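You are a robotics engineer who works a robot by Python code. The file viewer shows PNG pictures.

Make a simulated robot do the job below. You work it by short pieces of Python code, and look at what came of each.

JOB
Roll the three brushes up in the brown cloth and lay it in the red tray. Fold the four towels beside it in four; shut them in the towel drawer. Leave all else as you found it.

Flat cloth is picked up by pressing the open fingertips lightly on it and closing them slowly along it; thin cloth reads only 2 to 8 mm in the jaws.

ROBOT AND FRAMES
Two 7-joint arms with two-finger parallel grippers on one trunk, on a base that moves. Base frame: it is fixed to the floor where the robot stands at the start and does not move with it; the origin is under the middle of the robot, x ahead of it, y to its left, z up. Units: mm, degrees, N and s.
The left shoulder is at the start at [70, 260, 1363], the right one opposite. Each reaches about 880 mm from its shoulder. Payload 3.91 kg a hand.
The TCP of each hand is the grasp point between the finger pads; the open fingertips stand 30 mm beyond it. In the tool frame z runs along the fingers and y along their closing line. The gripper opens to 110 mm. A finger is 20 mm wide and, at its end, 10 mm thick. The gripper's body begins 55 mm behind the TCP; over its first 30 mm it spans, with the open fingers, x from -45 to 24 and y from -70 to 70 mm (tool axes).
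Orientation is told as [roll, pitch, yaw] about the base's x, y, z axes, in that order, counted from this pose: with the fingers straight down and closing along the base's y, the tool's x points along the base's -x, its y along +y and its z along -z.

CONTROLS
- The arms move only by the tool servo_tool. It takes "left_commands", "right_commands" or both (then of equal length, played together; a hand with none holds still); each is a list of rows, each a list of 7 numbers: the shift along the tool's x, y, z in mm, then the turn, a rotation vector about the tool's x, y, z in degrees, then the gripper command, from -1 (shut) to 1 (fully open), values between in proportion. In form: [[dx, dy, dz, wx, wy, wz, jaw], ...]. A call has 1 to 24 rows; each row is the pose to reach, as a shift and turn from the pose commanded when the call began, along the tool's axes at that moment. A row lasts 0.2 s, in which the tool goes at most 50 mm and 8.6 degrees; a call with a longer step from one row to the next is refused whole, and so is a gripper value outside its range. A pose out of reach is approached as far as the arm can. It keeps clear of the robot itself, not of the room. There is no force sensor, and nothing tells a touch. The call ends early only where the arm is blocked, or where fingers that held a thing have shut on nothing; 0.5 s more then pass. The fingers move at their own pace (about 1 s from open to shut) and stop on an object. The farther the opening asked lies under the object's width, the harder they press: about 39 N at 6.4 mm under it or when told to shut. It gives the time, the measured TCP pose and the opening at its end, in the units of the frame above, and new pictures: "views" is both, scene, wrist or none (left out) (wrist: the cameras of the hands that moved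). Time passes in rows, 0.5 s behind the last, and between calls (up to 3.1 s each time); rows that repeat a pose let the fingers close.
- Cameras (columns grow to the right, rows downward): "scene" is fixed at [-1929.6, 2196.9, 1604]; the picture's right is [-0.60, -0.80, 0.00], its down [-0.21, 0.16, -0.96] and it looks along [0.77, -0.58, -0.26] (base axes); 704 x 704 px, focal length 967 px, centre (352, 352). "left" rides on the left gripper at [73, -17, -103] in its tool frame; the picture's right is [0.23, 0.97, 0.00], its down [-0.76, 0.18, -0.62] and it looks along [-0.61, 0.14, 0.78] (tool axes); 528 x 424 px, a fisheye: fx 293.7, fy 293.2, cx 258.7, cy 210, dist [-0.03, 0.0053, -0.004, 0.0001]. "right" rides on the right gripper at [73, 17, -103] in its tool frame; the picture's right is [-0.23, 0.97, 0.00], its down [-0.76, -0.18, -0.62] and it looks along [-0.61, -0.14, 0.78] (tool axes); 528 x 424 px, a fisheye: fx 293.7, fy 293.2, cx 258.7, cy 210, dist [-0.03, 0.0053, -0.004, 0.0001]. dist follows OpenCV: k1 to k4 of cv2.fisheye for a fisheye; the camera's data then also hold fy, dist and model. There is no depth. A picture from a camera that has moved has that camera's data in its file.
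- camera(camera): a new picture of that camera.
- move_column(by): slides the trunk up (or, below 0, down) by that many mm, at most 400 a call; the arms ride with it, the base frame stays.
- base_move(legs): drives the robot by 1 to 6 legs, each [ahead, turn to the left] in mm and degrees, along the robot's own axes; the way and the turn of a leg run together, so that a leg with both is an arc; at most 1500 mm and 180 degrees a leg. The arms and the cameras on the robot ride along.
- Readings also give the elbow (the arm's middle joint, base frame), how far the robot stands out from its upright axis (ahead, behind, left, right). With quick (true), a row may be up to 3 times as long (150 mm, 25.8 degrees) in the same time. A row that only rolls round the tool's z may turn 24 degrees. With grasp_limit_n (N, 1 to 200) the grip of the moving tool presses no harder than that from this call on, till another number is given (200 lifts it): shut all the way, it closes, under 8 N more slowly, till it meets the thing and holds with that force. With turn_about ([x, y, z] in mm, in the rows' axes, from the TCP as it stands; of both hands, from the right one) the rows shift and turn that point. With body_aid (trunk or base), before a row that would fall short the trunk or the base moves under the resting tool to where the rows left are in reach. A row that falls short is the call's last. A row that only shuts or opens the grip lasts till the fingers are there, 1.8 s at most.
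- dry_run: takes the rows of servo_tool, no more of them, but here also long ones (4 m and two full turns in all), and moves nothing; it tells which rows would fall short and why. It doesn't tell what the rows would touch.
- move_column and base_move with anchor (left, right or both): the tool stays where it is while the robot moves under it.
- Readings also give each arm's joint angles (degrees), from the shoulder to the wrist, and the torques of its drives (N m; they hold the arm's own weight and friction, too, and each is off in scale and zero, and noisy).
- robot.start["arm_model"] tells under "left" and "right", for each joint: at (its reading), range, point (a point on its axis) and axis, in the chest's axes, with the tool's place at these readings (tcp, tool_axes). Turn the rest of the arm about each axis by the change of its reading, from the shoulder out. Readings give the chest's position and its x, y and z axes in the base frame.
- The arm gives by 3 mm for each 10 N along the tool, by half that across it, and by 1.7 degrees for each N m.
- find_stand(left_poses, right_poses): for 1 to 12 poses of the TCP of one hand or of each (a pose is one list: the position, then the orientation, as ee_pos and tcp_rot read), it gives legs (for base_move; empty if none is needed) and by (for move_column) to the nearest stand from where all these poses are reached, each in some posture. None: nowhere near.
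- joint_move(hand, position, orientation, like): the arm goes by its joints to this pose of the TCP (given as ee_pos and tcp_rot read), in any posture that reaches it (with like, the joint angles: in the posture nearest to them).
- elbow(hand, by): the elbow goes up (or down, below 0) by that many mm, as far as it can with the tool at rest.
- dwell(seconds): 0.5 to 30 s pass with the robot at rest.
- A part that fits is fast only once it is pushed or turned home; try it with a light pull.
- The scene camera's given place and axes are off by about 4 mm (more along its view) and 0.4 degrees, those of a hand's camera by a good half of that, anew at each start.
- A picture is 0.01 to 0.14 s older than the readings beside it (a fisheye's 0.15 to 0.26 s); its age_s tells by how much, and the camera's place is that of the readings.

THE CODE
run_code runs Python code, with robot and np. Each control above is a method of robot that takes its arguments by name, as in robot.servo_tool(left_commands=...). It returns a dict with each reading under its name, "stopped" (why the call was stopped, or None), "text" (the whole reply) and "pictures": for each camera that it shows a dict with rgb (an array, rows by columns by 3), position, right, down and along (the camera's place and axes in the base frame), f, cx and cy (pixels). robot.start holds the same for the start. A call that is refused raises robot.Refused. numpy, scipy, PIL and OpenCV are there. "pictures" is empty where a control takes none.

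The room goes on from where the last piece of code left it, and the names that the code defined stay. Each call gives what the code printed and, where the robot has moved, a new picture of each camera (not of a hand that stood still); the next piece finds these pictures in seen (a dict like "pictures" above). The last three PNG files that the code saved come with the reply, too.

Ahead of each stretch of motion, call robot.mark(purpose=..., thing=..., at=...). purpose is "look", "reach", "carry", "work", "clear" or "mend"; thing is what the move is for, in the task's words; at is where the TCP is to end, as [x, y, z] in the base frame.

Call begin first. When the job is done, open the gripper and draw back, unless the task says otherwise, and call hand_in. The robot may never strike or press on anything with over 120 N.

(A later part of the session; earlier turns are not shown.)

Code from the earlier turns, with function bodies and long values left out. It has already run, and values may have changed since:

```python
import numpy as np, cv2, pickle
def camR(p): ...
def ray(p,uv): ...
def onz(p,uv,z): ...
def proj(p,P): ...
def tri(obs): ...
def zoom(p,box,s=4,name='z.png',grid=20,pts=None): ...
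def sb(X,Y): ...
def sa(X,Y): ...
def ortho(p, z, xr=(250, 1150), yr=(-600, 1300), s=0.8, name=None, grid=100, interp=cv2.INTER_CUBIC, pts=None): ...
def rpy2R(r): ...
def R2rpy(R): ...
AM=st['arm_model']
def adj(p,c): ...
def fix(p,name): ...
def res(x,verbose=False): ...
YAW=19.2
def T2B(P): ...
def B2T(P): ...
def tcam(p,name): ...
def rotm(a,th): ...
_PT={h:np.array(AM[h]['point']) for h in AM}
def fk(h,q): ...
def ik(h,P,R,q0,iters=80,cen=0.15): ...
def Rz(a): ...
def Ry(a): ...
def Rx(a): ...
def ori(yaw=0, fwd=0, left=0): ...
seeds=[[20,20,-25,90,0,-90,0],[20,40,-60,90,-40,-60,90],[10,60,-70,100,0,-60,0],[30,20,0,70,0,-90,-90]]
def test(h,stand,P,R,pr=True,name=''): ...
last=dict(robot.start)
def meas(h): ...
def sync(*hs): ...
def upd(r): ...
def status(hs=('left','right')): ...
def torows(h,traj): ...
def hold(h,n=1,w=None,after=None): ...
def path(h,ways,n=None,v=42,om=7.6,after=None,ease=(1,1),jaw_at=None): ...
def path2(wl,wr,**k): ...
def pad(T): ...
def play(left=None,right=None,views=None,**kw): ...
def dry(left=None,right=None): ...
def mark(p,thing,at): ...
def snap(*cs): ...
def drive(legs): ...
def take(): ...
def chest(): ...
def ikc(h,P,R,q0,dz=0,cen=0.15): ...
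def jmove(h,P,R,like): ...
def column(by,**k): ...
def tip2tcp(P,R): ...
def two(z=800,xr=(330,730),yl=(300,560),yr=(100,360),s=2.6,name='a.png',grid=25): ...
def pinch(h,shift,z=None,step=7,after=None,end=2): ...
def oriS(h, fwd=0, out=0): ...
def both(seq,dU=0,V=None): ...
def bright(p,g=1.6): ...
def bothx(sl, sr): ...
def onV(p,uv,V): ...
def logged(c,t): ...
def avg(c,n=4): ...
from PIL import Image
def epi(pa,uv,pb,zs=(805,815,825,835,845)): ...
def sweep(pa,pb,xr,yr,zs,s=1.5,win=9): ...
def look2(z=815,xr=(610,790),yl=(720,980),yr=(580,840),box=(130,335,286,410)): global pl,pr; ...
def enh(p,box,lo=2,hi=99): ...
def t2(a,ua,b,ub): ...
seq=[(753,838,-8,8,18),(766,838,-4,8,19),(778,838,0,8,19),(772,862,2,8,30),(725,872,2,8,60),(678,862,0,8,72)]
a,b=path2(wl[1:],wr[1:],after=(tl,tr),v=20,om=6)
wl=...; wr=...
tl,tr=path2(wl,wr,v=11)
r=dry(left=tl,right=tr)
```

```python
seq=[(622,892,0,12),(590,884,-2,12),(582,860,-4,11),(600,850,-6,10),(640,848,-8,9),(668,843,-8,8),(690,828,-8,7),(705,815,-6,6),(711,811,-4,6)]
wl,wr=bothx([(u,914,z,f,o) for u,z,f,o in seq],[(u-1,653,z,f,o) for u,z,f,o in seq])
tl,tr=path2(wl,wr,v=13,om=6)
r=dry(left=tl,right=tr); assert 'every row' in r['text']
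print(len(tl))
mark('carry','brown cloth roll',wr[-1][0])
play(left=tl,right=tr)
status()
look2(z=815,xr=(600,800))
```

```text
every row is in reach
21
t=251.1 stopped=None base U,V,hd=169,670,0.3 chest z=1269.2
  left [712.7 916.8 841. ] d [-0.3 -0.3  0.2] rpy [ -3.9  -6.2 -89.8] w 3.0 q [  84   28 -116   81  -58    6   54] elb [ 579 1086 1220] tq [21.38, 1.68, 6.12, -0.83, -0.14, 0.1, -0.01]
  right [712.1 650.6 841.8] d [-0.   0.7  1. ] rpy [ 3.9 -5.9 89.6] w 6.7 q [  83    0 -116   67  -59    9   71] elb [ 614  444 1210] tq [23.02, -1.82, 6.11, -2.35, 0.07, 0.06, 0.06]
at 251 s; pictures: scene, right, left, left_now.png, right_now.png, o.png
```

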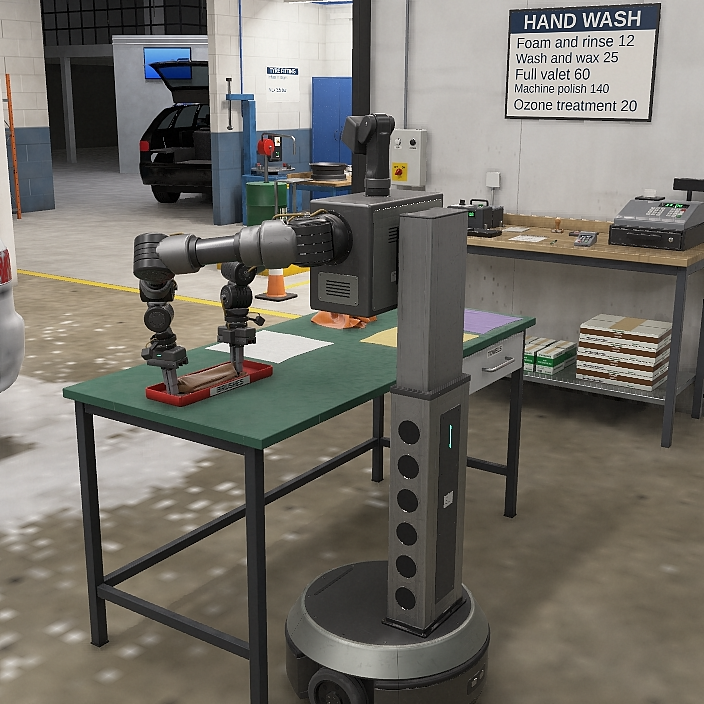

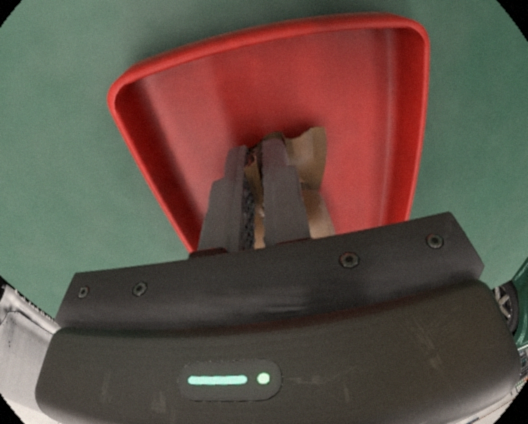

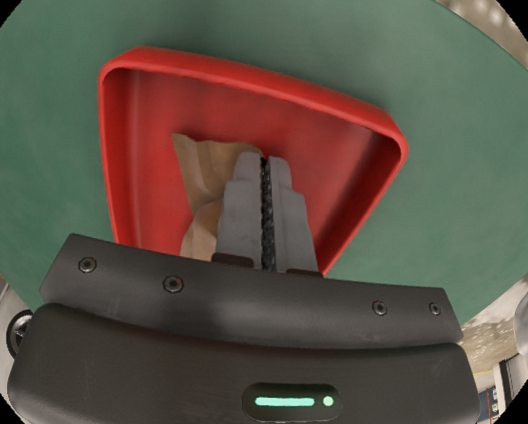

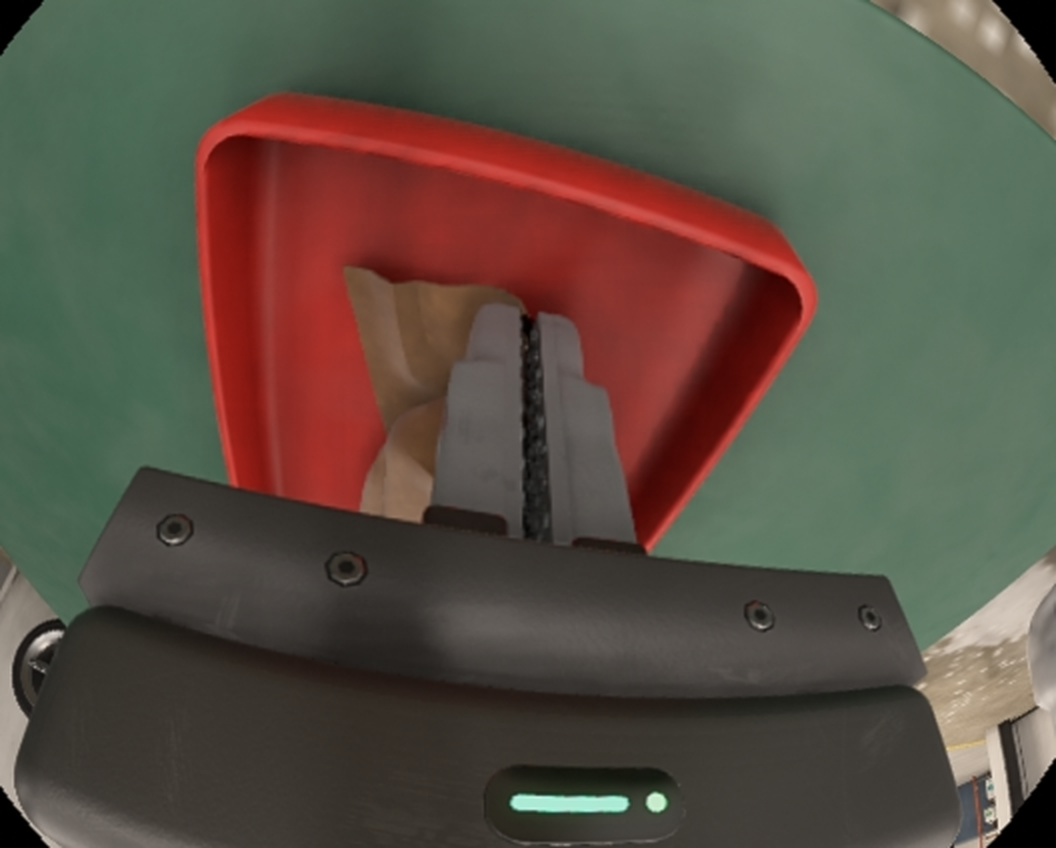

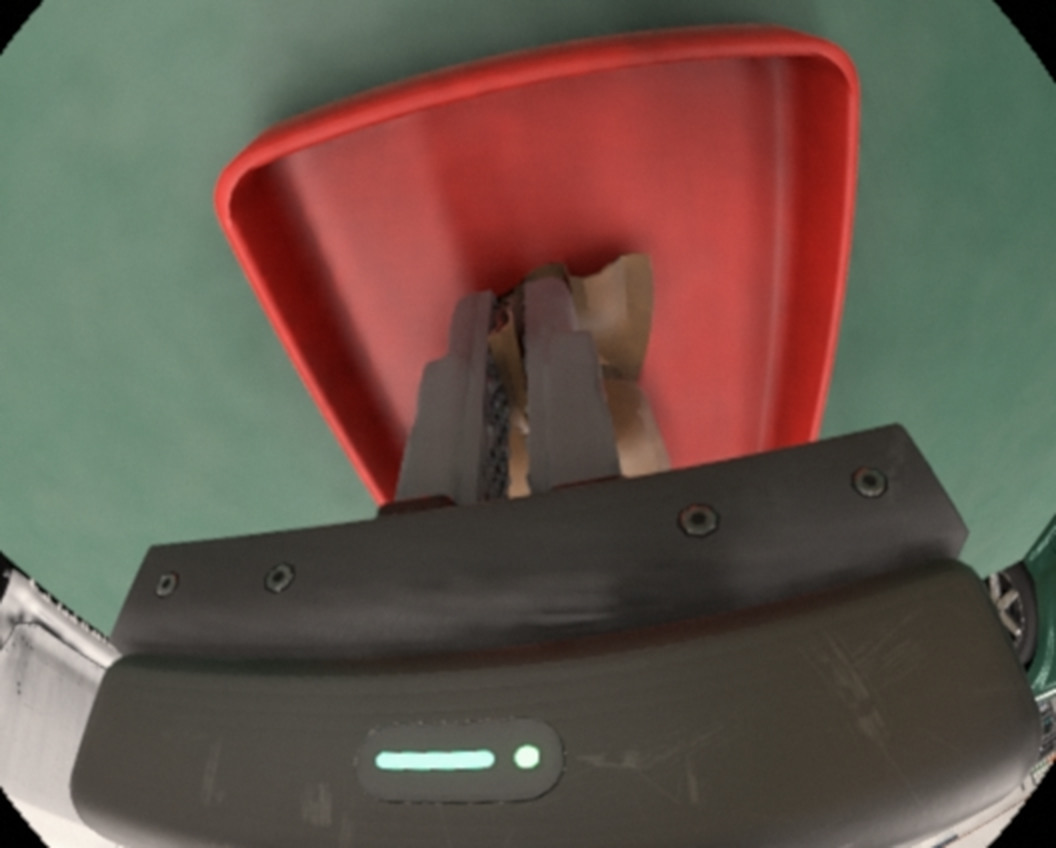

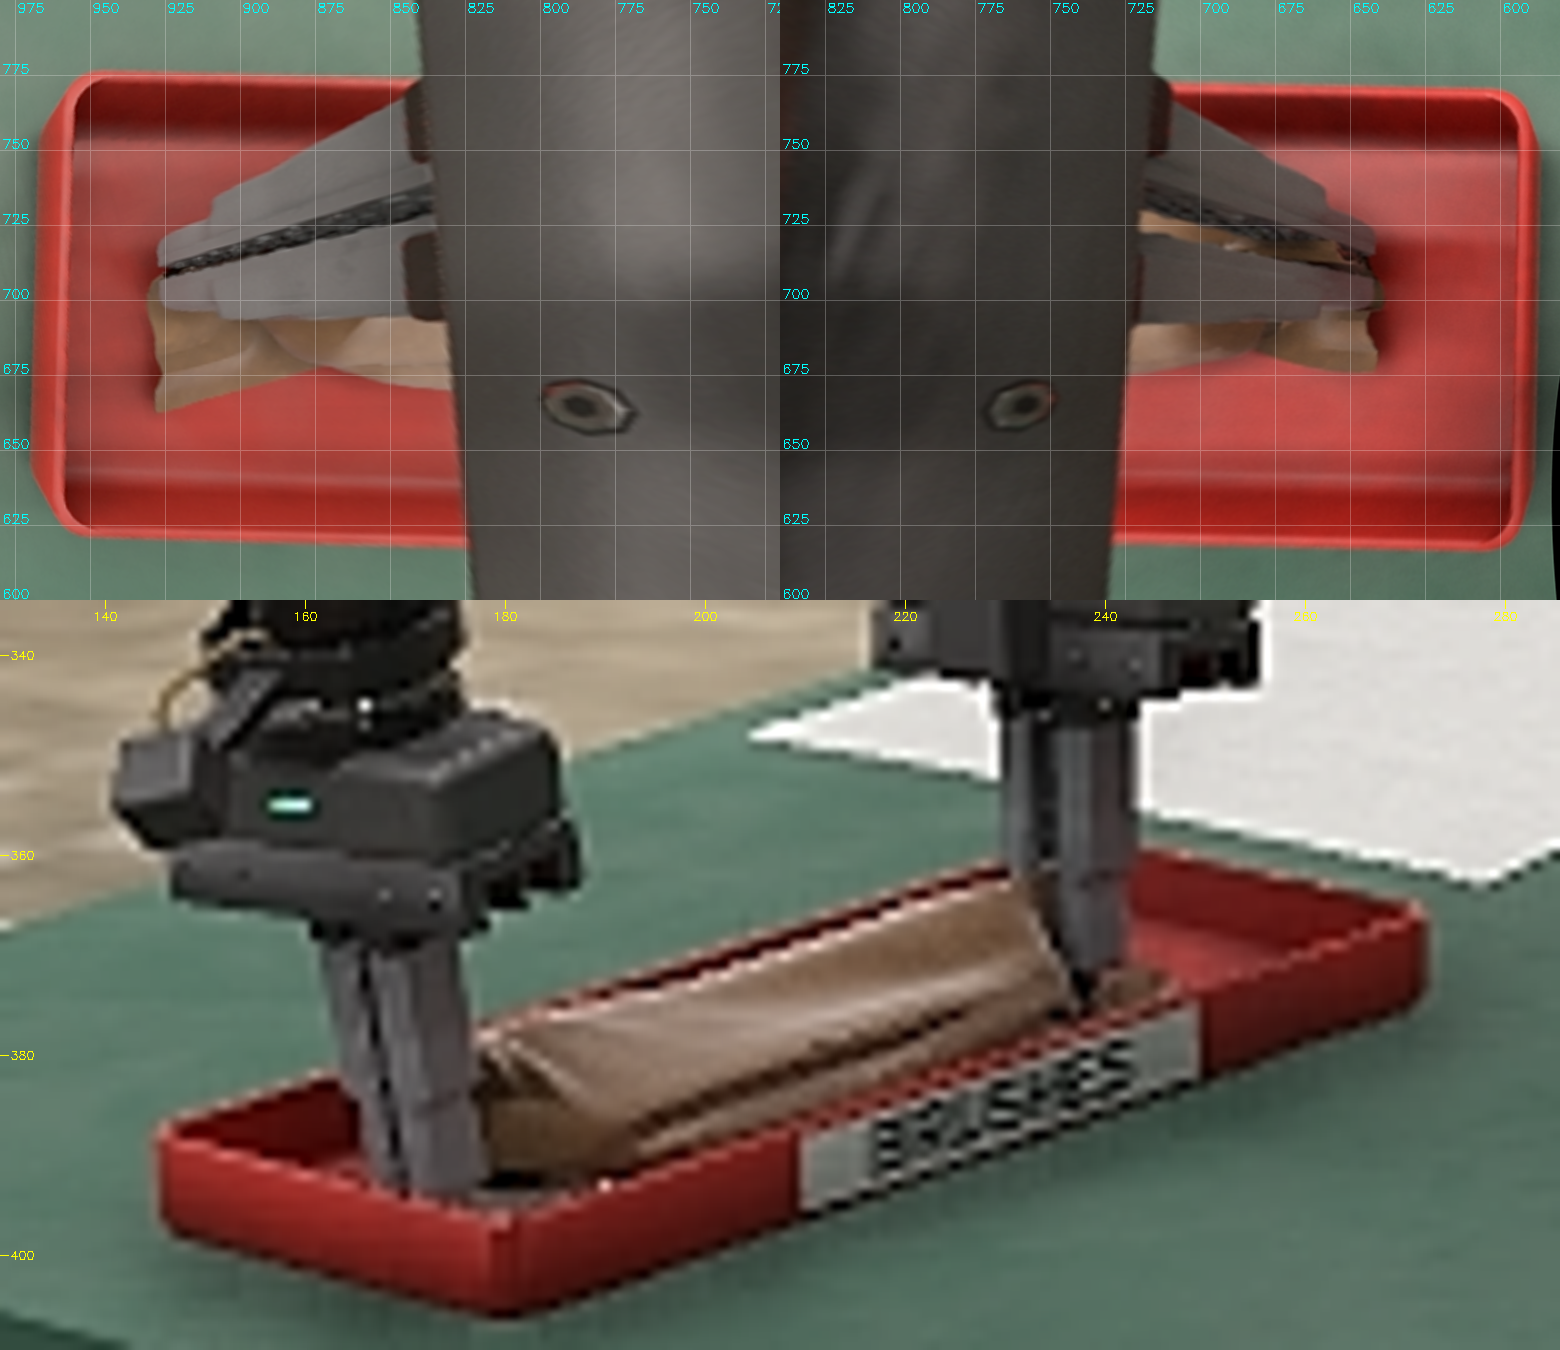

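```python
wl,wr=bothx([(711,914,811,-4,6,18),(711,917,815,-3,6,36),(708,920,850,0,8,44),(695,905,915,2,12,44)],[(710,653,811,-4,6,20),(710,650,815,-3,6,38),(708,646,850,0,8,44),(695,655,915,2,12,44)])
tl=[wl[0],wl[0],wl[1]]; tr=[wr[0],wr[0],wr[1]]
a,b=path2(wl[2:],wr[2:],after=(tl,tr),v=25); tl+=a; tr+=b
r=dry(left=tl,right=tr); assert 'every row' in r['text']
mark('clear','brown cloth roll',wr[-1][0])
play(left=tl,right=tr)
status()
look2(z=820,xr=(600,800))
```

```text
every row is in reach
t=253.8 stopped=None base U,V,hd=169,670,0.3 chest z=1268.0
  left [694.6 911.6 944.9] d [0.6 0.3 0.6] rpy [  1.9 -12.  -90.1] w 42.2 q [  95   38 -112  101  -60    4   62] elb [ 550 1144 1282] tq [19.73, 0.2, 7.68, -1.49, 0.18, 0.31, -0.11]
  right [693.9 649.4 945. ] d [-0.1  0.7  0.7] rpy [ -2.1 -11.9  90.3] w 42.5 q [  93    9 -109   92  -59    2   83] elb [ 619  382 1280] tq [22.2, -0.68, 8.3, -1.69, 0.54, 0.14, 0.03]
at 254 s; pictures: scene, right, left, left_now.png, right_now.png, o.png
```

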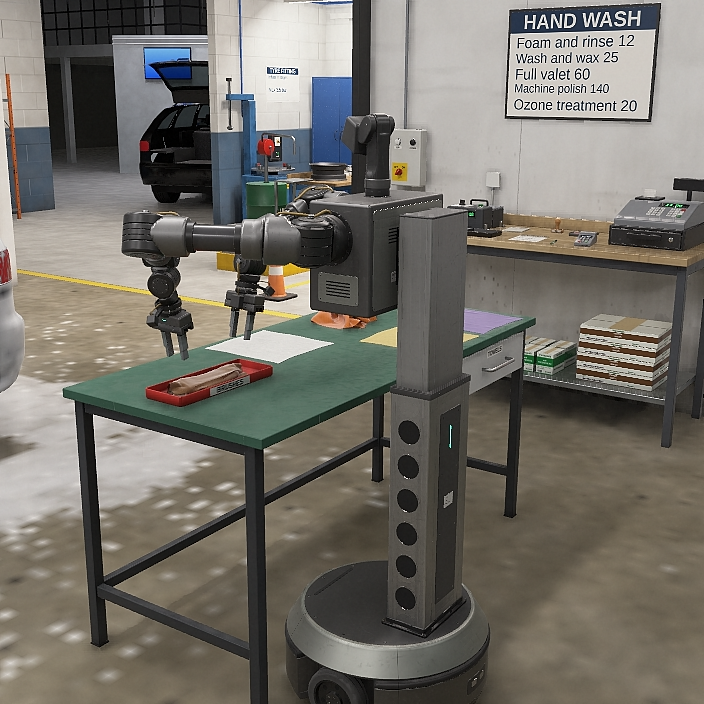

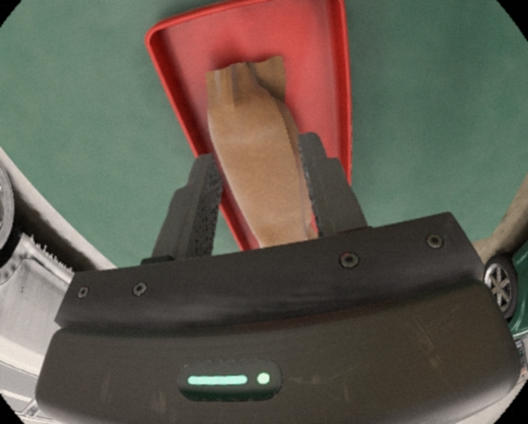

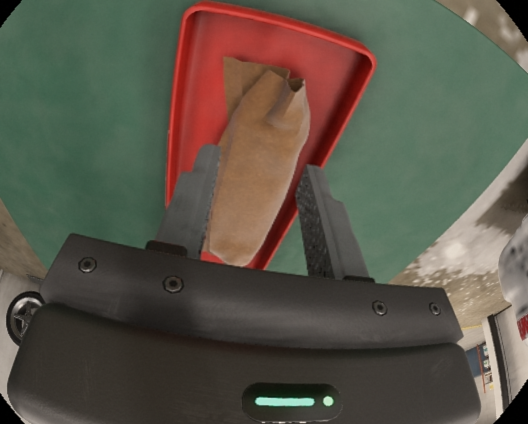

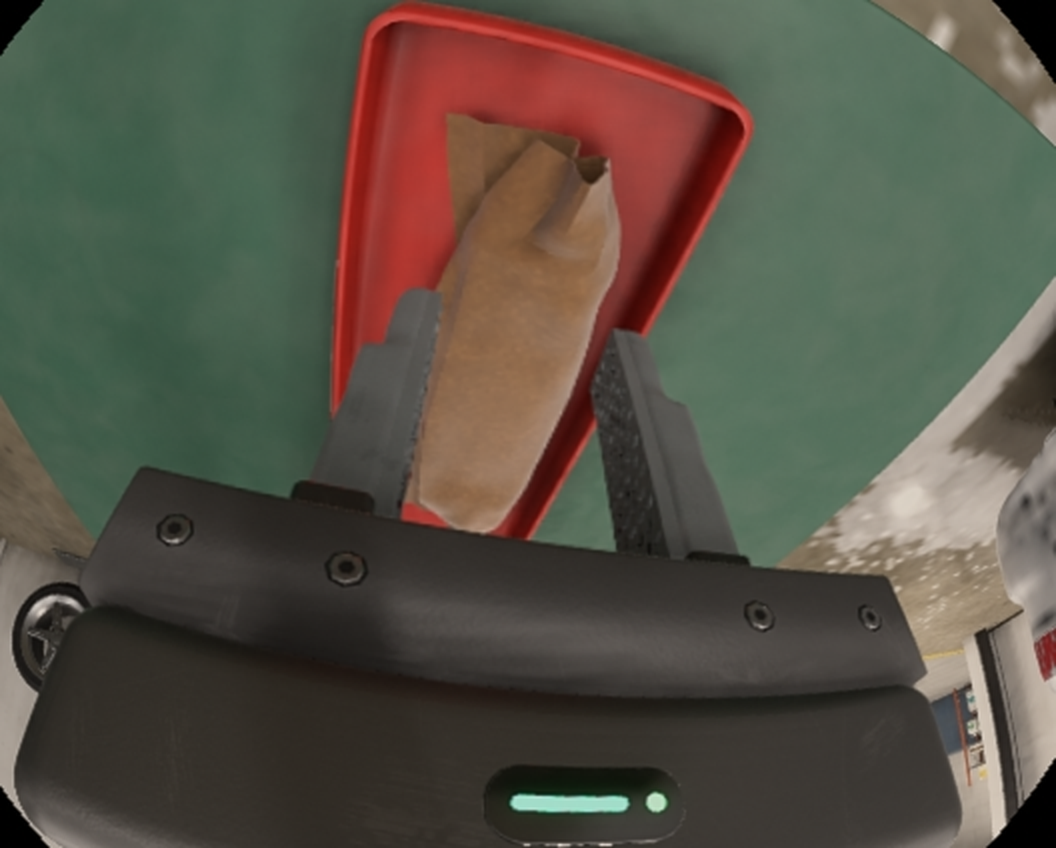

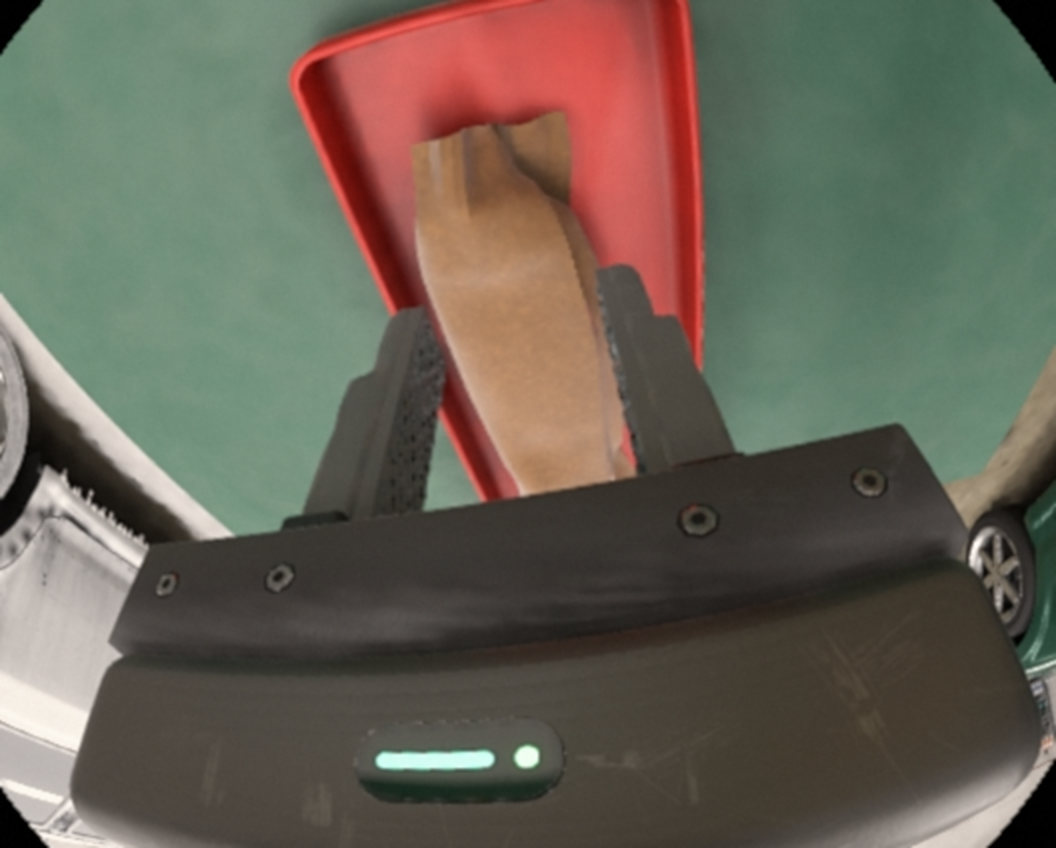

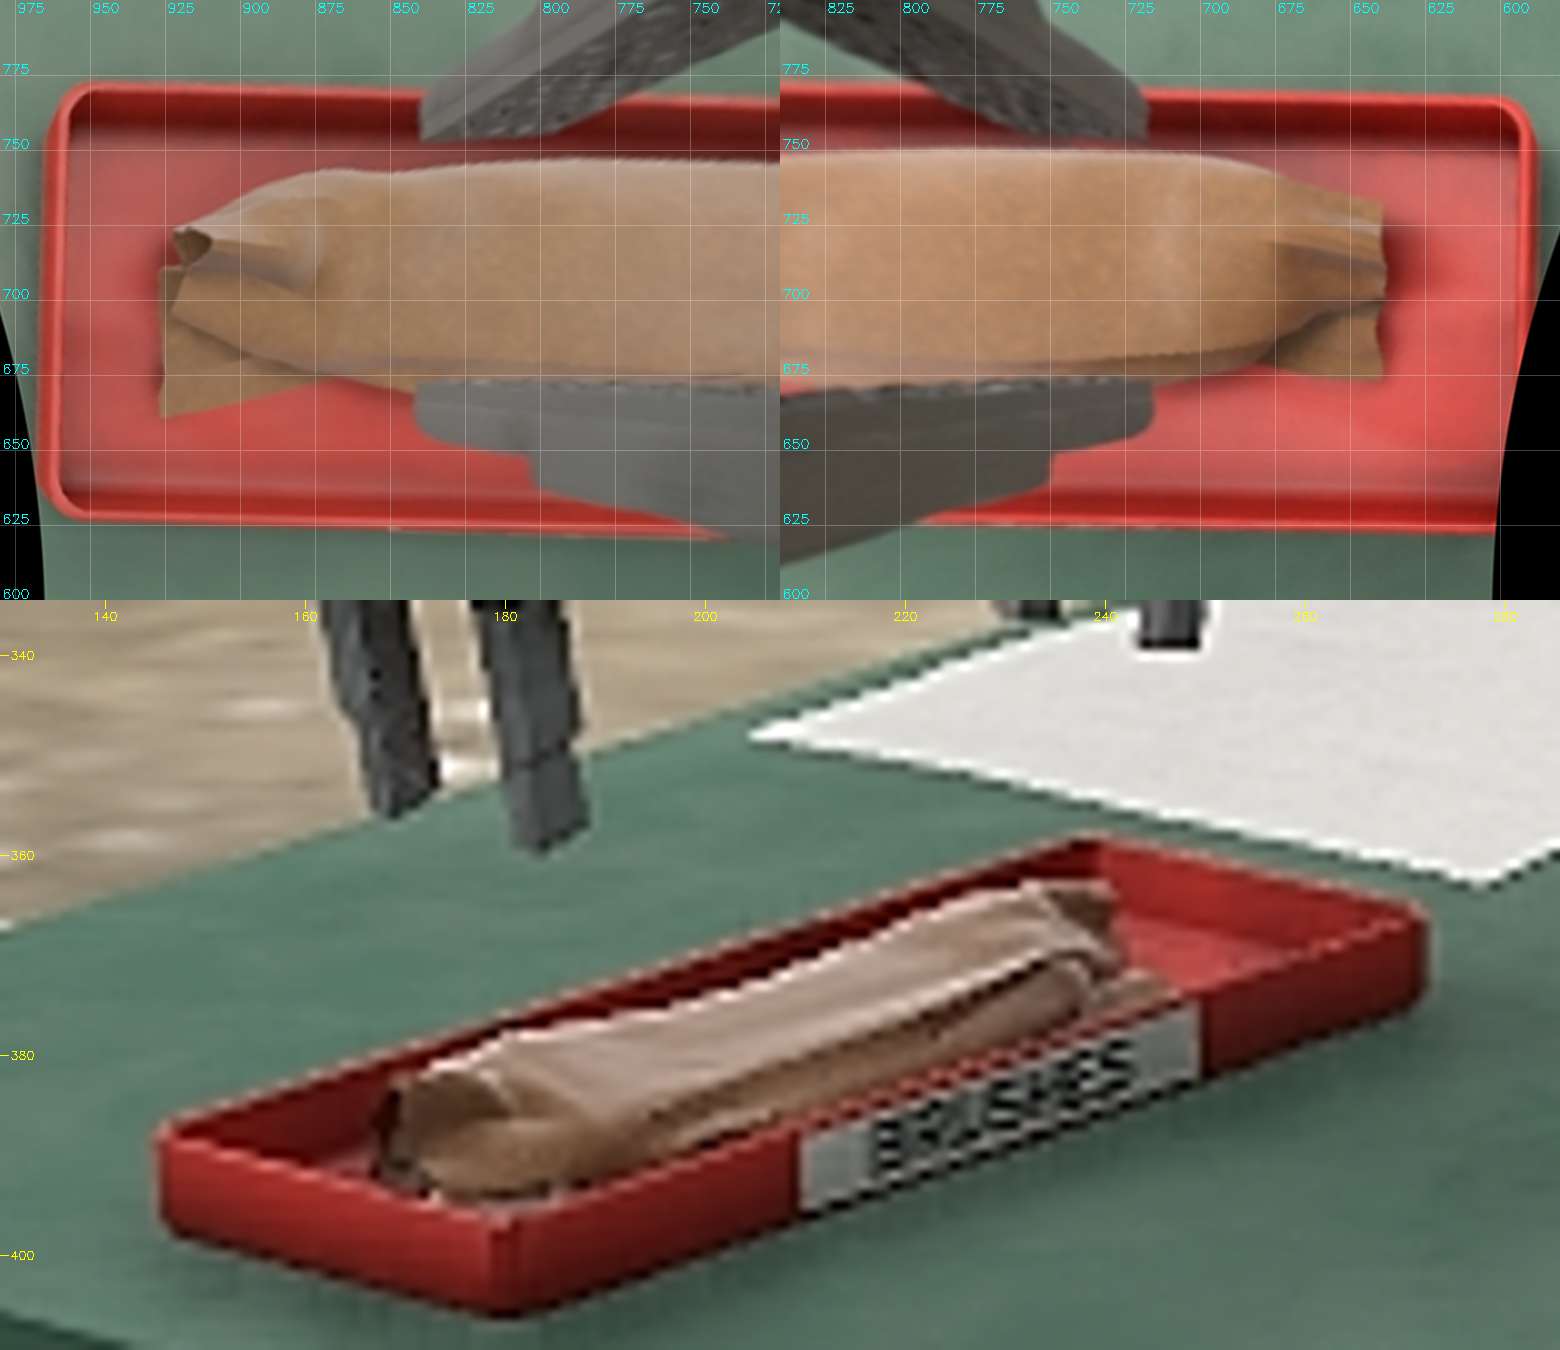

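```python
status()
print(AM['left']['range'],AM['right']['range'])
print(seeds)
ps=avg('scene',4)
Image.fromarray(ps['rgb']).resize((1408,1408),Image.LANCZOS).save('/tmp/s.png')
```

```text
t=253.8 stopped=None base U,V,hd=169,670,0.3 chest z=1268.0
  left [694.6 911.6 944.9] d [0.6 0.3 0.6] rpy [  1.9 -12.  -90.1] w 42.2 q [  95   38 -112  101  -60    4   62] elb [ 550 1144 1282] tq [19.73, 0.2, 7.68, -1.49, 0.18, 0.31, -0.11]
  right [693.9 649.4 945. ] d [-0.1  0.7  0.7] rpy [ -2.1 -11.9  90.3] w 42.5 q [  93    9 -109   92  -59    2   83] elb [ 619  382 1280] tq [22.2, -0.68, 8.3, -1.69, 0.54, 0.14, 0.03]
[[-66.0, 170.0], [-23.0, 147.0], [-147.0, 147.0], [2.0, 144.0], [-84.0, 84.0], [-115.0, 115.0], [-172.0, 172.0]] [[-66.0, 170.0], [-23.0, 147.0], [-147.0, 147.0], [2.0, 144.0], [-84.0, 84.0], [-115.0, 115.0], [-172.0, 172.0]]
[[20, 20, -25, 90, 0, -90, 0], [20, 40, -60, 90, -40, -60, 90], [10, 60, -70, 100, 0, -60, 0], [30, 20, 0, 70, 0, -90, -90]]
at 254 s; pictures: s.png
```

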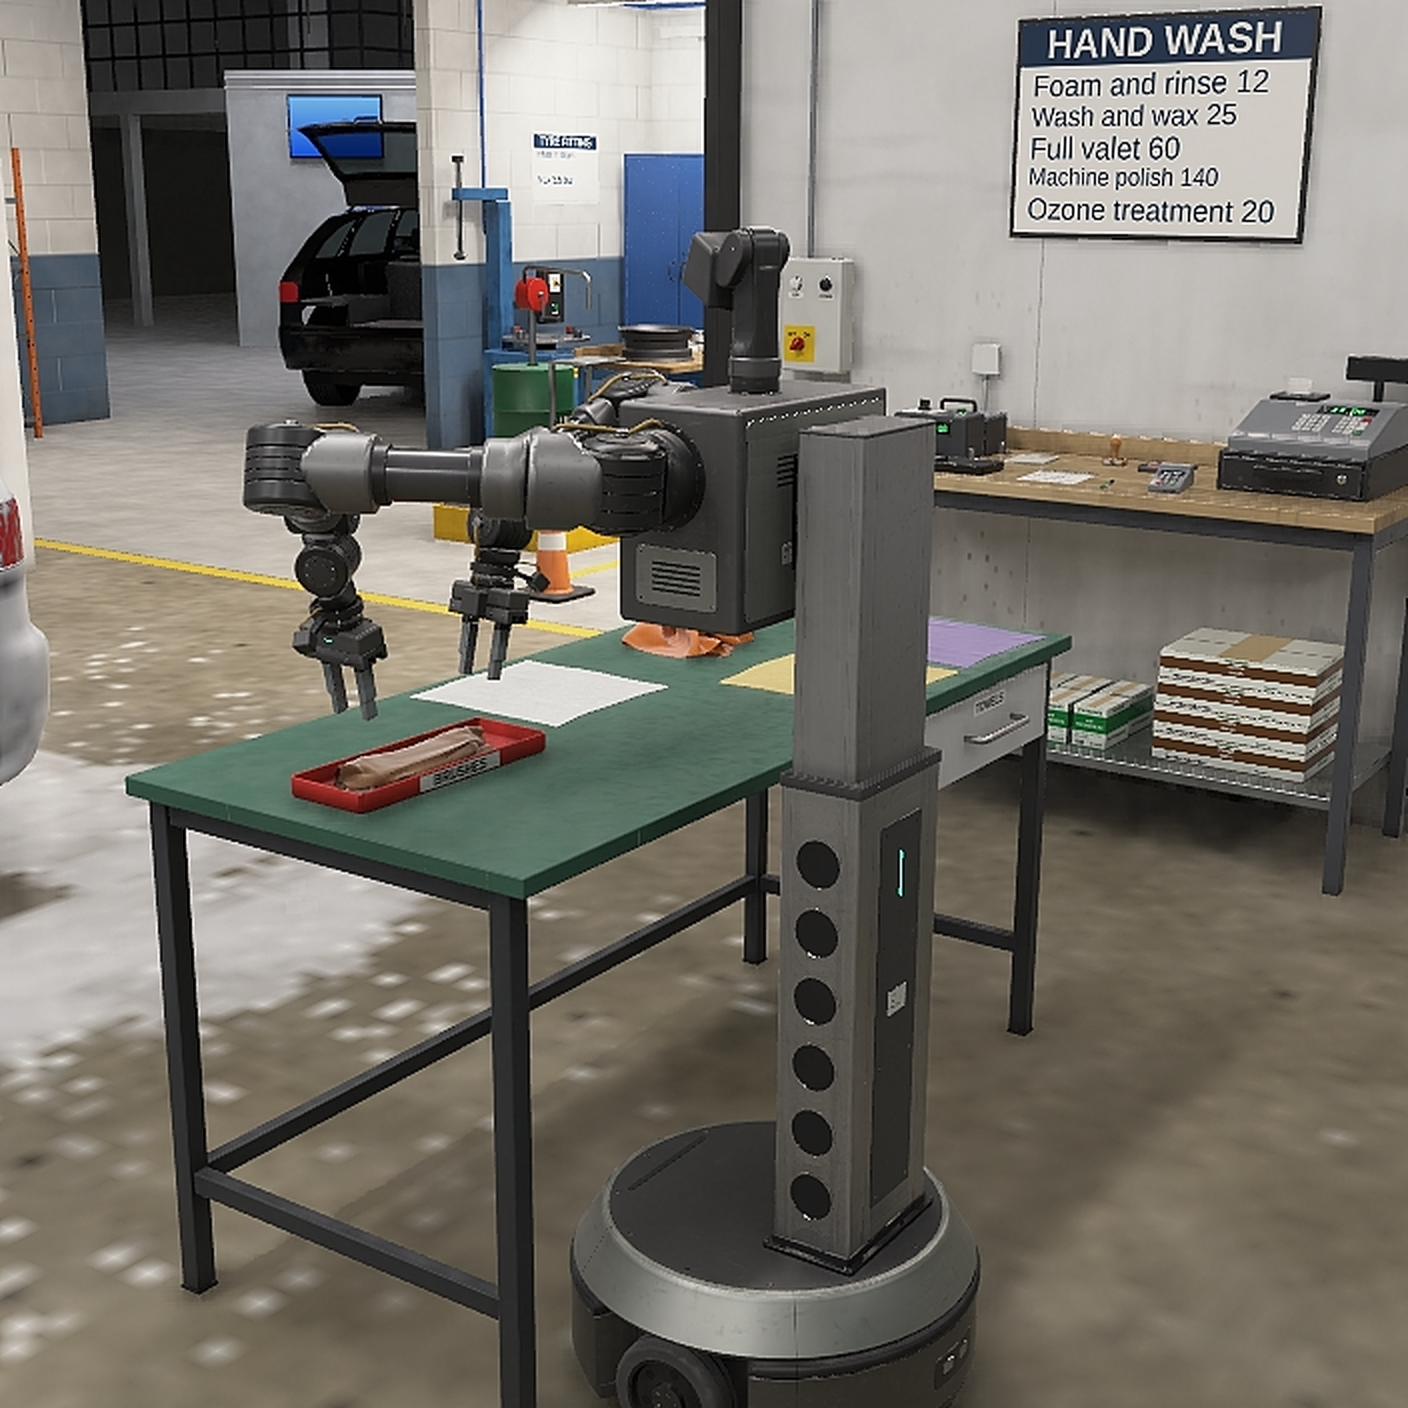

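```python
def cur_stand():
    x,y,hd=last['robot x, y, heading']; b=B2T([x,y,0]); return (b[0],b[1],hd-YAW,last['chest position'][2])
def emu(stand,P,R):
    U,V,hd,zc=stand; U0,V0,hd0,zc0=cur_stand(); M=Rz(hd0-hd)
    return M@(np.array(P,float)-[U,V,zc])+[U0,V0,zc0], M@R
def dryAt(stand,left=None,right=None,n=600):
    a={}
    for h,t in(('left',left),('right',right)):
        if t: a[h+'_commands']=torows(h,[(*emu(stand,w[0],w[1]),w[2] if len(w)>2 and w[2] is not None else 30) for w in t])
    r=robot.dry_run(**a); print(r['text'][:n]); return r
def oriP(h,psi=0,fwd=0,out=0):
    # the side-by-side pair oriS turned by psi about the vertical
    return Rz(psi)@oriS(h,fwd,out)
def pair(C,half,psi,fwd,out,w=None,z=None):
    o=[]
    for i,(h,s) in enumerate((('left',1),('right',-1))):
        ou=out[i] if np.ndim(out) else out
        R=oriP(h,psi,fwd,ou); P=np.array(C,float)+Rz(psi)@np.array([0,s*half,0])
        o.append((tip2tcp(P,R),R,w))
    return o
print(last['chest position'],cur_stand(),{k:last[k] for k in last if 'stand' in k or 'ahead' in k})
for h in('left','right'): print(h,np.round(_PT[h]).astype(int).tolist(),AM[h]['tcp'])
# least lean for a side-by-side pair 136 mm apart
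st=(-30,-250,0,1268)
for out in (0,4,8,12,16):
    p0=pair((450,-250,900),120,0,0,12); p=pair((450,-250,803),68,0,0,out)
    print('out',out); dryAt(st,[p0[0],p[0]],[p0[1],p[1]],400)
```

```text
[-60.8, 688.0, 1268.0] (np.float64(168.8177276950282), np.float64(670.2639963595593), 0.3000000000000007, 1268.0) {'stands out': [580.0, 280.0, 550.0, 360.0]}
left [[70, 188, 0], [70, 260, 0], [105, 249, -107], [212, 210, -348], [414, 108, -288], [482, 85, -258], [482, 85, -312]] [482.1, 84.6, -447.5]
right [[70, -188, 0], [70, -260, 0], [137, -333, -55], [309, -480, -196], [410, -287, -280], [374, -263, -344], [374, -263, -399]] [373.8, -262.7, -534.3]
out 0
every row is in reach
out 4
every row is in reach
out 8
every row is in reach
out 12
every row is in reach
out 16
every row is in reach
at 254 s; pictures: scene
```

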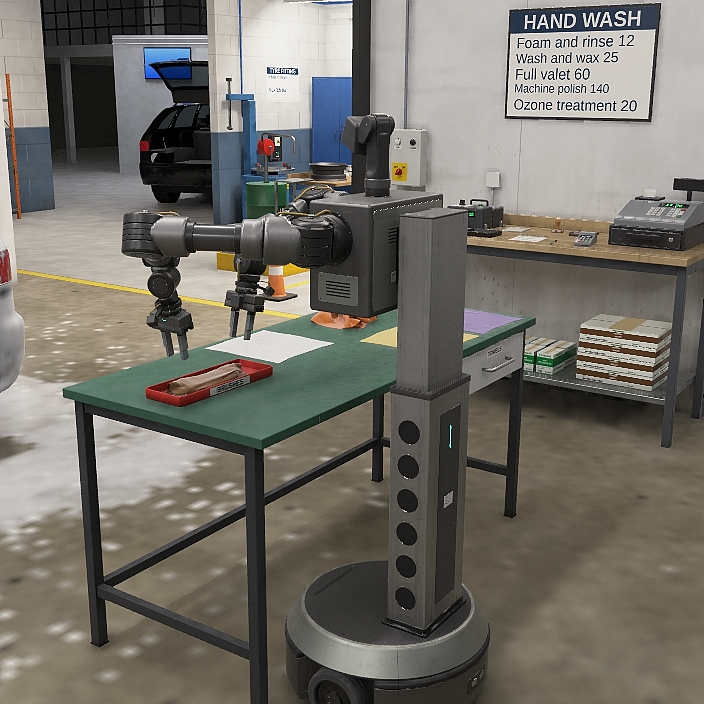

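```python
for half in (60,50,40,20,0):
    p0=pair((450,-250,900),120,0,0,12); p=pair((450,-250,803),half,0,0,0)
    print('half',half); dryAt(st,[p0[0],p[0]],[p0[1],p[1]],500)
```

```text
half 60
every row is in reach
half 50
every row is in reach
half 40
left hand would fall short: row 2 (row 2: the arm would meet the other arm; short by 5.0 mm and 1.0 degrees; the last pose is in reach with the trunk moved by -50.0 mm; with body_aid the robot looks for a place from which the rows are in reach)
half 20
left hand would fall short: row 2 (row 2: the arm would meet the other arm; short by 13.0 mm and 1.0 degrees; the last pose is in reach with the trunk moved by -100.0 mm; with body_aid the robot looks for a place from which the rows are in reach)
right hand would fall short: row 2 (row 2: the arm would meet the other arm; short by 13.0 mm and 1.0 degrees; another posture of the arm reaches the last pose; with body_aid the robot looks for a place from which the rows are in reach)
half 0
left hand would fall short: row 2 (row 2: the arm would meet the other arm; short by 32.0 mm and 2.0 degrees; the last pose is in reach with the trunk moved by 150.0 mm; with body_aid the robot looks for a place from which the rows are in reach)
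right hand would fall short: row 2 (row 2: the arm would meet the other arm; short by 31.0 mm and 2.0 degrees; another posture of the arm reaches the last pose; with body_aid the robot looks for a place from which the rows are in reach)
at 254 s; pictures: scene
```

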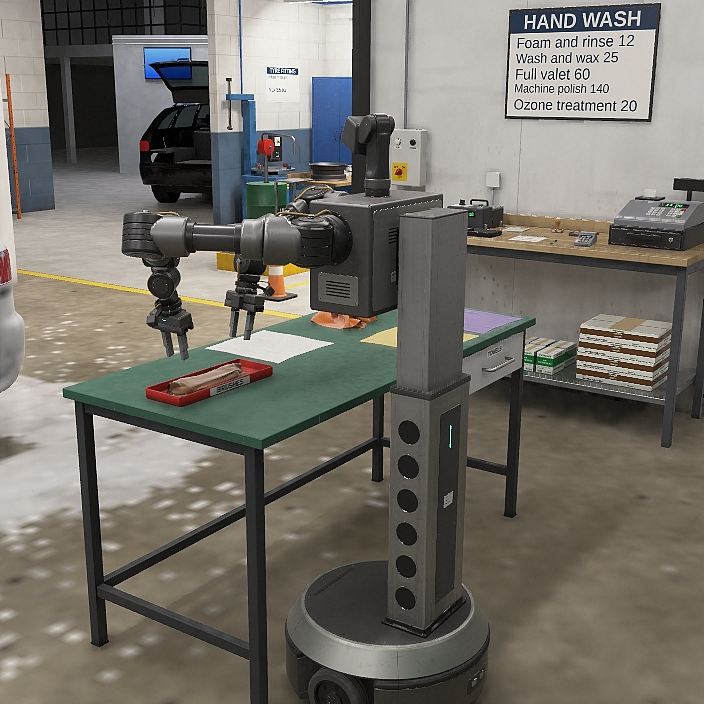

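```python
def seqtest(st,Vc,n=330,out=9):
    S=[pair((450,Vc,900),140,0,0,5),
       pair((352,Vc,801),140,0,0,3),
       pair((300,Vc,930),140,0,0,3),
       pair((500,Vc,815),140,0,25,3),
       pair((520,Vc,880),140,0,10,3),
       pair((470,Vc,870),110,45,0,out),
       pair((420,Vc,850),75,90,0,out),
       pair((420,Vc,802),72,90,0,out),
       pair((420,Vc,980),72,90,0,out),
       pair((350,(Vc-250)/2,980),72,45,0,out),
       pair((260,-250,950),72,0,0,out),
       pair((260,-250,810),72,0,0,out),
       pair((180,-250,720),72,0,-10,out),
       pair((100,-250,650),72,0,-20,out),
       pair((150,-250,900),120,0,0,out)]
    return dryAt(st,[s[0] for s in S],[s[1] for s in S],n)
for st in [(-30,-250,0,1268),(-60,-250,0,1268),(-60,-250,0,1180),(-100,-250,0,1200)]:
    for Vc in(-373,-250):
        print('---',st,Vc); seqtest(st,Vc,700)
```

```text
--- (-30, -250, 0, 1268) -373
left hand would fall short: row 7, 8, 9, 10, 15 (row 7: joint 5, 7 at its end (1 is at the shoulder); short by 48.0 mm and 23.0 degrees; the last pose is in reach with the trunk moved by 100.0 mm; with body_aid the robot looks for a place from which the rows are in reach)
right hand would fall short: row 10, 15 (row 10: the arm would meet the other arm; short by 4.0 mm and 2.0 degrees; the last pose is in reach with the trunk moved by 100.0 mm; with body_aid the robot looks for a place from which the rows are in reach)
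--- (-30, -250, 0, 1268) -250
left hand would fall short: row 7, 8, 9, 10, 15 (row 7: joint 5, 7 at its end (1 is at the shoulder); short by 53.0 mm and 25.0 degrees; the last pose is in reach with the trunk moved by 100.0 mm; with body_aid the robot looks for a place from which the rows are in reach)
right hand would fall short: row 15 (row 15: joint 3, 4 at its end (1 is at the shoulder); short by 77.0 mm and 6.0 degrees; the last pose is in reach with the trunk moved by 100.0 mm; with body_aid the robot looks for a place from which the rows are in reach)
--- (-60, -250, 0, 1268) -373
left hand would fall short: row 7, 8, 9, 10, 15 (row 7: joint 5, 7 at its end (1 is at the shoulder); short by 34.0 mm and 16.0 degrees; the last pose is in reach with the trunk moved by 100.0 mm; with body_aid the robot looks for a place from which the rows are in reach)
right hand would fall short: row 15 (row 15: joint 3, 4 at its end (1 is at the shoulder); short by 61.0 mm and 4.0 degrees; the last pose is in reach with the trunk moved by 100.0 mm; with body_aid the robot looks for a place from which the rows are in reach)
--- (-60, -250, 0, 1268) -250
left hand would fall short: row 7, 8, 9, 10, 15 (row 7: joint 5, 7 at its end (1 is at the shoulder); short by 41.0 mm and 19.0 degrees; the last pose is in reach with the trunk moved by 100.0 mm; with body_aid the robot looks for a place from which the rows are in reach)
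right hand would fall short: row 15 (row 15: joint 3, 4 at its end (1 is at the shoulder); short by 61.0 mm and 4.0 degrees; the last pose is in reach with the trunk moved by 100.0 mm; with body_aid the robot looks for a place from which the rows are in reach)
--- (-60, -250, 0, 1180) -373
left hand would fall short: row 7, 8, 9, 10, 15 (row 7: joint 5, 7 at its end (1 is at the shoulder); short by 50.0 mm and 23.0 degrees; the last pose is in reach with the trunk moved by -300.0 mm; with body_aid the robot looks for a place from which the rows are in reach)
right hand would fall short: row 15 (row 15: joint 4 at its end (1 is at the shoulder); short by 138.0 mm and 11.0 degrees; the last pose is in reach with the trunk moved by -300.0 mm; with body_aid the robot looks for a place from which the rows are in reach)
--- (-60, -250, 0, 1180) -250
left hand would fall short: row 7, 8, 9, 10, 15 (row 7: joint 5, 7 at its end (1 is at the shoulder); short by 55.0 mm and 26.0 degrees; the last pose is in reach with the trunk moved by -300.0 mm; with body_aid the robot looks for a place from which the rows are in reach)
right hand would fall short: row 15 (row 15: joint 4 at its end (1 is at the shoulder); short by 138.0 mm and 11.0 degrees; the last pose is in reach with the trunk moved by -300.0 mm; with body_aid the robot looks for a place from which the rows are in reach)
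--- (-100, -250, 0, 1200) -373
left hand would fall short: row 7, 8, 9, 10, 15 (row 7: joint 5, 7 at its end (1 is at the shoulder); short by 30.0 mm and 15.0 degrees; the last pose is in reach with the trunk moved by 150.0 mm; with body_aid the robot looks for a place from which the rows are in reach)
right hand would fall short: row 15 (row 15: joint 4 at its end (1 is at the shoulder); short by 93.0 mm and 8.0 degrees; the last pose is in reach with the trunk moved by 150.0 mm; with body_aid the robot looks for a place from which the rows are in reach)
--- (-100, -250, 0, 1200) -250
left hand would fall short: row 7, 8, 9, 10, 15 (row 7: joint 5, 7 at its end (1 is at the shoulder); short by 37.0 mm and 17.0 degrees; the last pose is in reach with the trunk moved by 150.0 mm; with body_aid the robot looks for a place from which the rows are in reach)
right hand would fall short: row 15 (row 15: joint 4 at its end (1 is at the shoulder); short by 93.0 mm and 8.0 degrees; the last pose is in reach with the trunk moved by 150.0 mm; with body_aid the robot looks for a place from which the rows are in reach)
at 254 s; pictures: scene
```

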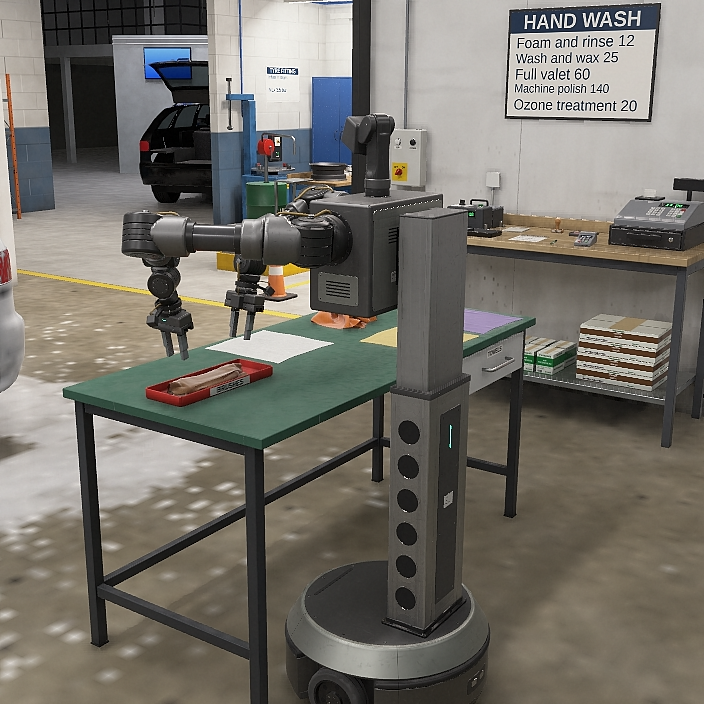

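```python
def pair(C,half,psi,fwd,out,w=None,flip=None):
    o=[]
    for i,(h,s) in enumerate((('left',1),('right',-1))):
        ou=out[i] if np.ndim(out) else out
        R=oriP(h,psi,fwd,ou); P=np.array(C,float)+Rz(psi)@np.array([0,s*half,0])
        if flip==h: R=R@Rz(180)
        o.append((tip2tcp(P,R),R,w))
    return o
def D2(st,S,n=600): return dryAt(st,[s[0] for s in S],[s[1] for s in S],n)
for zc in (1268,1200,1130):
    print('=== zc',zc)
    st=(169,220,0,zc)
    S=[pair((680,333,900),140,0,0,5),pair((702,333,801),140,0,0,3),pair((600,333,900),140,0,0,3),pair((480,333,930),140,0,0,3),
       pair((600,333,900),140,0,12,3),pair((720,333,812),140,0,25,3),pair((750,333,880),140,0,10,3),
       pair((640,333,870),75,-90,0,9,flip='right'),pair((640,333,802),72,-90,0,9,flip='right'),pair((640,333,980),72,-90,0,9,flip='right')]
    print('white'); D2(st,S)
    st=(169,220,-90,zc)
    S=[pair((200,-250,900),120,-90,0,9),pair((260,-250,900),100,0-90-45,0,9)]
    S=[pair((250,-250,980),72,-180,0,9,flip='right'),pair((270,-250,810),72,-180,0,9,flip='right'),pair((190,-250,720),72,-180,10,9,flip='right'),pair((110,-250,650),72,-180,20,9,flip='right'),pair((150,-250,900),80,-180,0,9,flip='right')]
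    p0=pair((200,-250,900),140,-90,0,5)
    print('deposit'); D2(st,[p0]+S)
    for fw in(45,70,90):
        R=oriS('right',fw,0); R0_=oriS('right',0,0)
        print('drawer',fw); dryAt(st,right=[((200,-250,900),R0_),((200,-250,720),R),((272,-250,690),R),((120,-250,690),R),((-50,-250,690),R)],n=300)
```

```text
=== zc 1268
white
left hand would fall short: row 4 (row 4: joint 4 at its end (1 is at the shoulder); short by 18.0 mm and 0.0 degrees; another posture of the arm reaches the last pose; with body_aid the robot looks for a place from which the rows are in reach)
deposit
left hand would fall short: row 5 (row 5: joint 3 at its end (1 is at the shoulder); short by 29.0 mm and 3.0 degrees; the last pose is in reach with the trunk moved by -350.0 mm; with body_aid the robot looks for a place from which the rows are in reach)
drawer 45
every row is in reach
drawer 70
every row is in reach
drawer 90
right hand would fall short: row 3, 4, 5 (row 3: the arm is stretched; short by 64.0 mm and 0.0 degrees; the last pose is in reach with the trunk moved by -100.0 mm; with body_aid the robot looks for a place from which the rows are in reach)
=== zc 1200
white
left hand would fall short: row 4, 5 (row 4: joint 4 at its end (1 is at the shoulder); short by 39.0 mm and 0.0 degrees; another posture of the arm reaches the last pose; with body_aid the robot looks for a place from which the rows are in reach)
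deposit
every row is in reach
drawer 45
every row is in reach
drawer 70
every row is in reach
drawer 90
every row is in reach
=== zc 1130
white
left hand would fall short: row 4, 5 (row 4: joint 3, 4 at its end (1 is at the shoulder); short by 41.0 mm and 1.0 degrees; another posture of the arm reaches the last pose; with body_aid the robot looks for a place from which the rows are in reach)
deposit
every row is in reach
drawer 45
every row is in reach
drawer 70
every row is in reach
drawer 90
every row is in reach
at 254 s; pictures: scene
```

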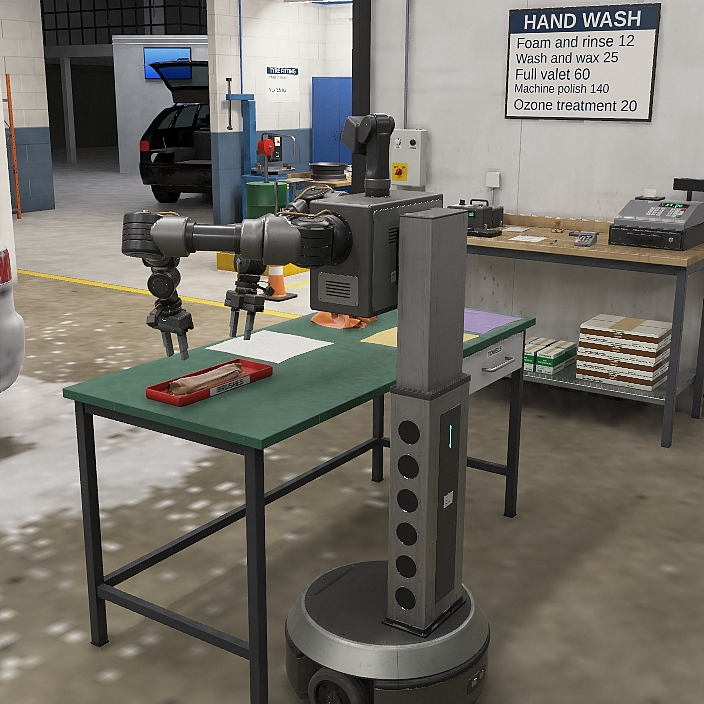

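```python
for z in (250,280,300,330,360):
    print(z,np.round(onz(ps,np.array([[765,1243],[848,1272],[932,1205]])/2-.25,z)[:,:2]-[169,670]).tolist())
for z in (950,1000,1030):
    print(z,np.round(onz(ps,np.array([[778,778],[858,795],[942,752]])/2-.25,z)[:,:2]-[169,670]).tolist())
for z in (1030,1060,1090):
    print('chest',z,np.round(onz(ps,np.array([[621,620],[738,632]])/2-.25,z)[:,:2]-[169,670]).tolist())
```

```text
250 [[-49.0, 103.0], [-175.0, 101.0], [-184.0, -112.0]]
280 [[-76.0, 145.0], [-199.0, 144.0], [-208.0, -64.0]]
300 [[-94.0, 174.0], [-215.0, 172.0], [-224.0, -33.0]]
330 [[-121.0, 217.0], [-239.0, 215.0], [-248.0, 15.0]]
360 [[-148.0, 260.0], [-264.0, 258.0], [-272.0, 63.0]]
950 [[-150.0, 251.0], [-257.0, 253.0], [-254.0, 49.0]]
1000 [[-236.0, 388.0], [-334.0, 390.0], [-332.0, 201.0]]
1030 [[-287.0, 470.0], [-380.0, 472.0], [-378.0, 292.0]]
chest 1030 [[274.0, -19.0], [105.0, -52.0]]
chest 1060 [[194.0, 88.0], [33.0, 58.0]]
chest 1090 [[113.0, 196.0], [-38.0, 167.0]]
at 254 s; pictures: none, as the robot has not moved
```

```python
mark('reach','towel drawer',(130,-300,945))
r=drive([[0,-93.0],[440,0]]); print(r['text'][:300]); status()
pr=avg('right',6); pl=avg('left',6); ps=avg('scene',6)
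for c,p in [('left',pl),('right',pr)]:
    Image.fromarray(p['rgb']).resize((1056,848),Image.LANCZOS).save(f'/tmp/{c}_now.png')
zoom(ps,(330,280,560,420),s=6,name='/tmp/z.png');
```

```text
time_s: 260.6
left_ee_pos: [448.9, -168.1, 945.2]
left_tcp_rot: [2.1, -12.1, -163.7]
left_grip_width: 42.2
left_joint angles: [94.5, 38.2, -111.4, 101.4, -59.4, 3.7, 62.4]
left_joint torques: [19.59, 0.39, 7.9, -0.62, 0.3, 0.11, -0.03]
left_elbow: [632.0, 35.0, 1281.0]
right_ee_pos: [197.1, -242.7, 
t=260.6 stopped=None base U,V,hd=153,228,-92.1 chest z=1268.1
  left [ 368.6 -306.4  945.2] d [0. 0. 0.] rpy [  2.1 -12.1 177.1] w 42.2 q [  94   38 -111  101  -59    4   62] elb [ 608 -175 1281] tq [19.59, 0.39, 7.9, -0.62, 0.3, 0.11, -0.03]
  right [ 106.3 -294.   945.7] d [0. 0. 0.] rpy [ -2.1 -11.9  -2.3] w 42.5 q [  93    9 -109   92  -59    2   83] elb [-158 -208 1280] tq [22.85, -0.5, 7.94, -1.9, 0.5, -0.1, 0.06]
at 261 s; pictures: scene, right, left, left_now.png, right_now.png, z.png
```

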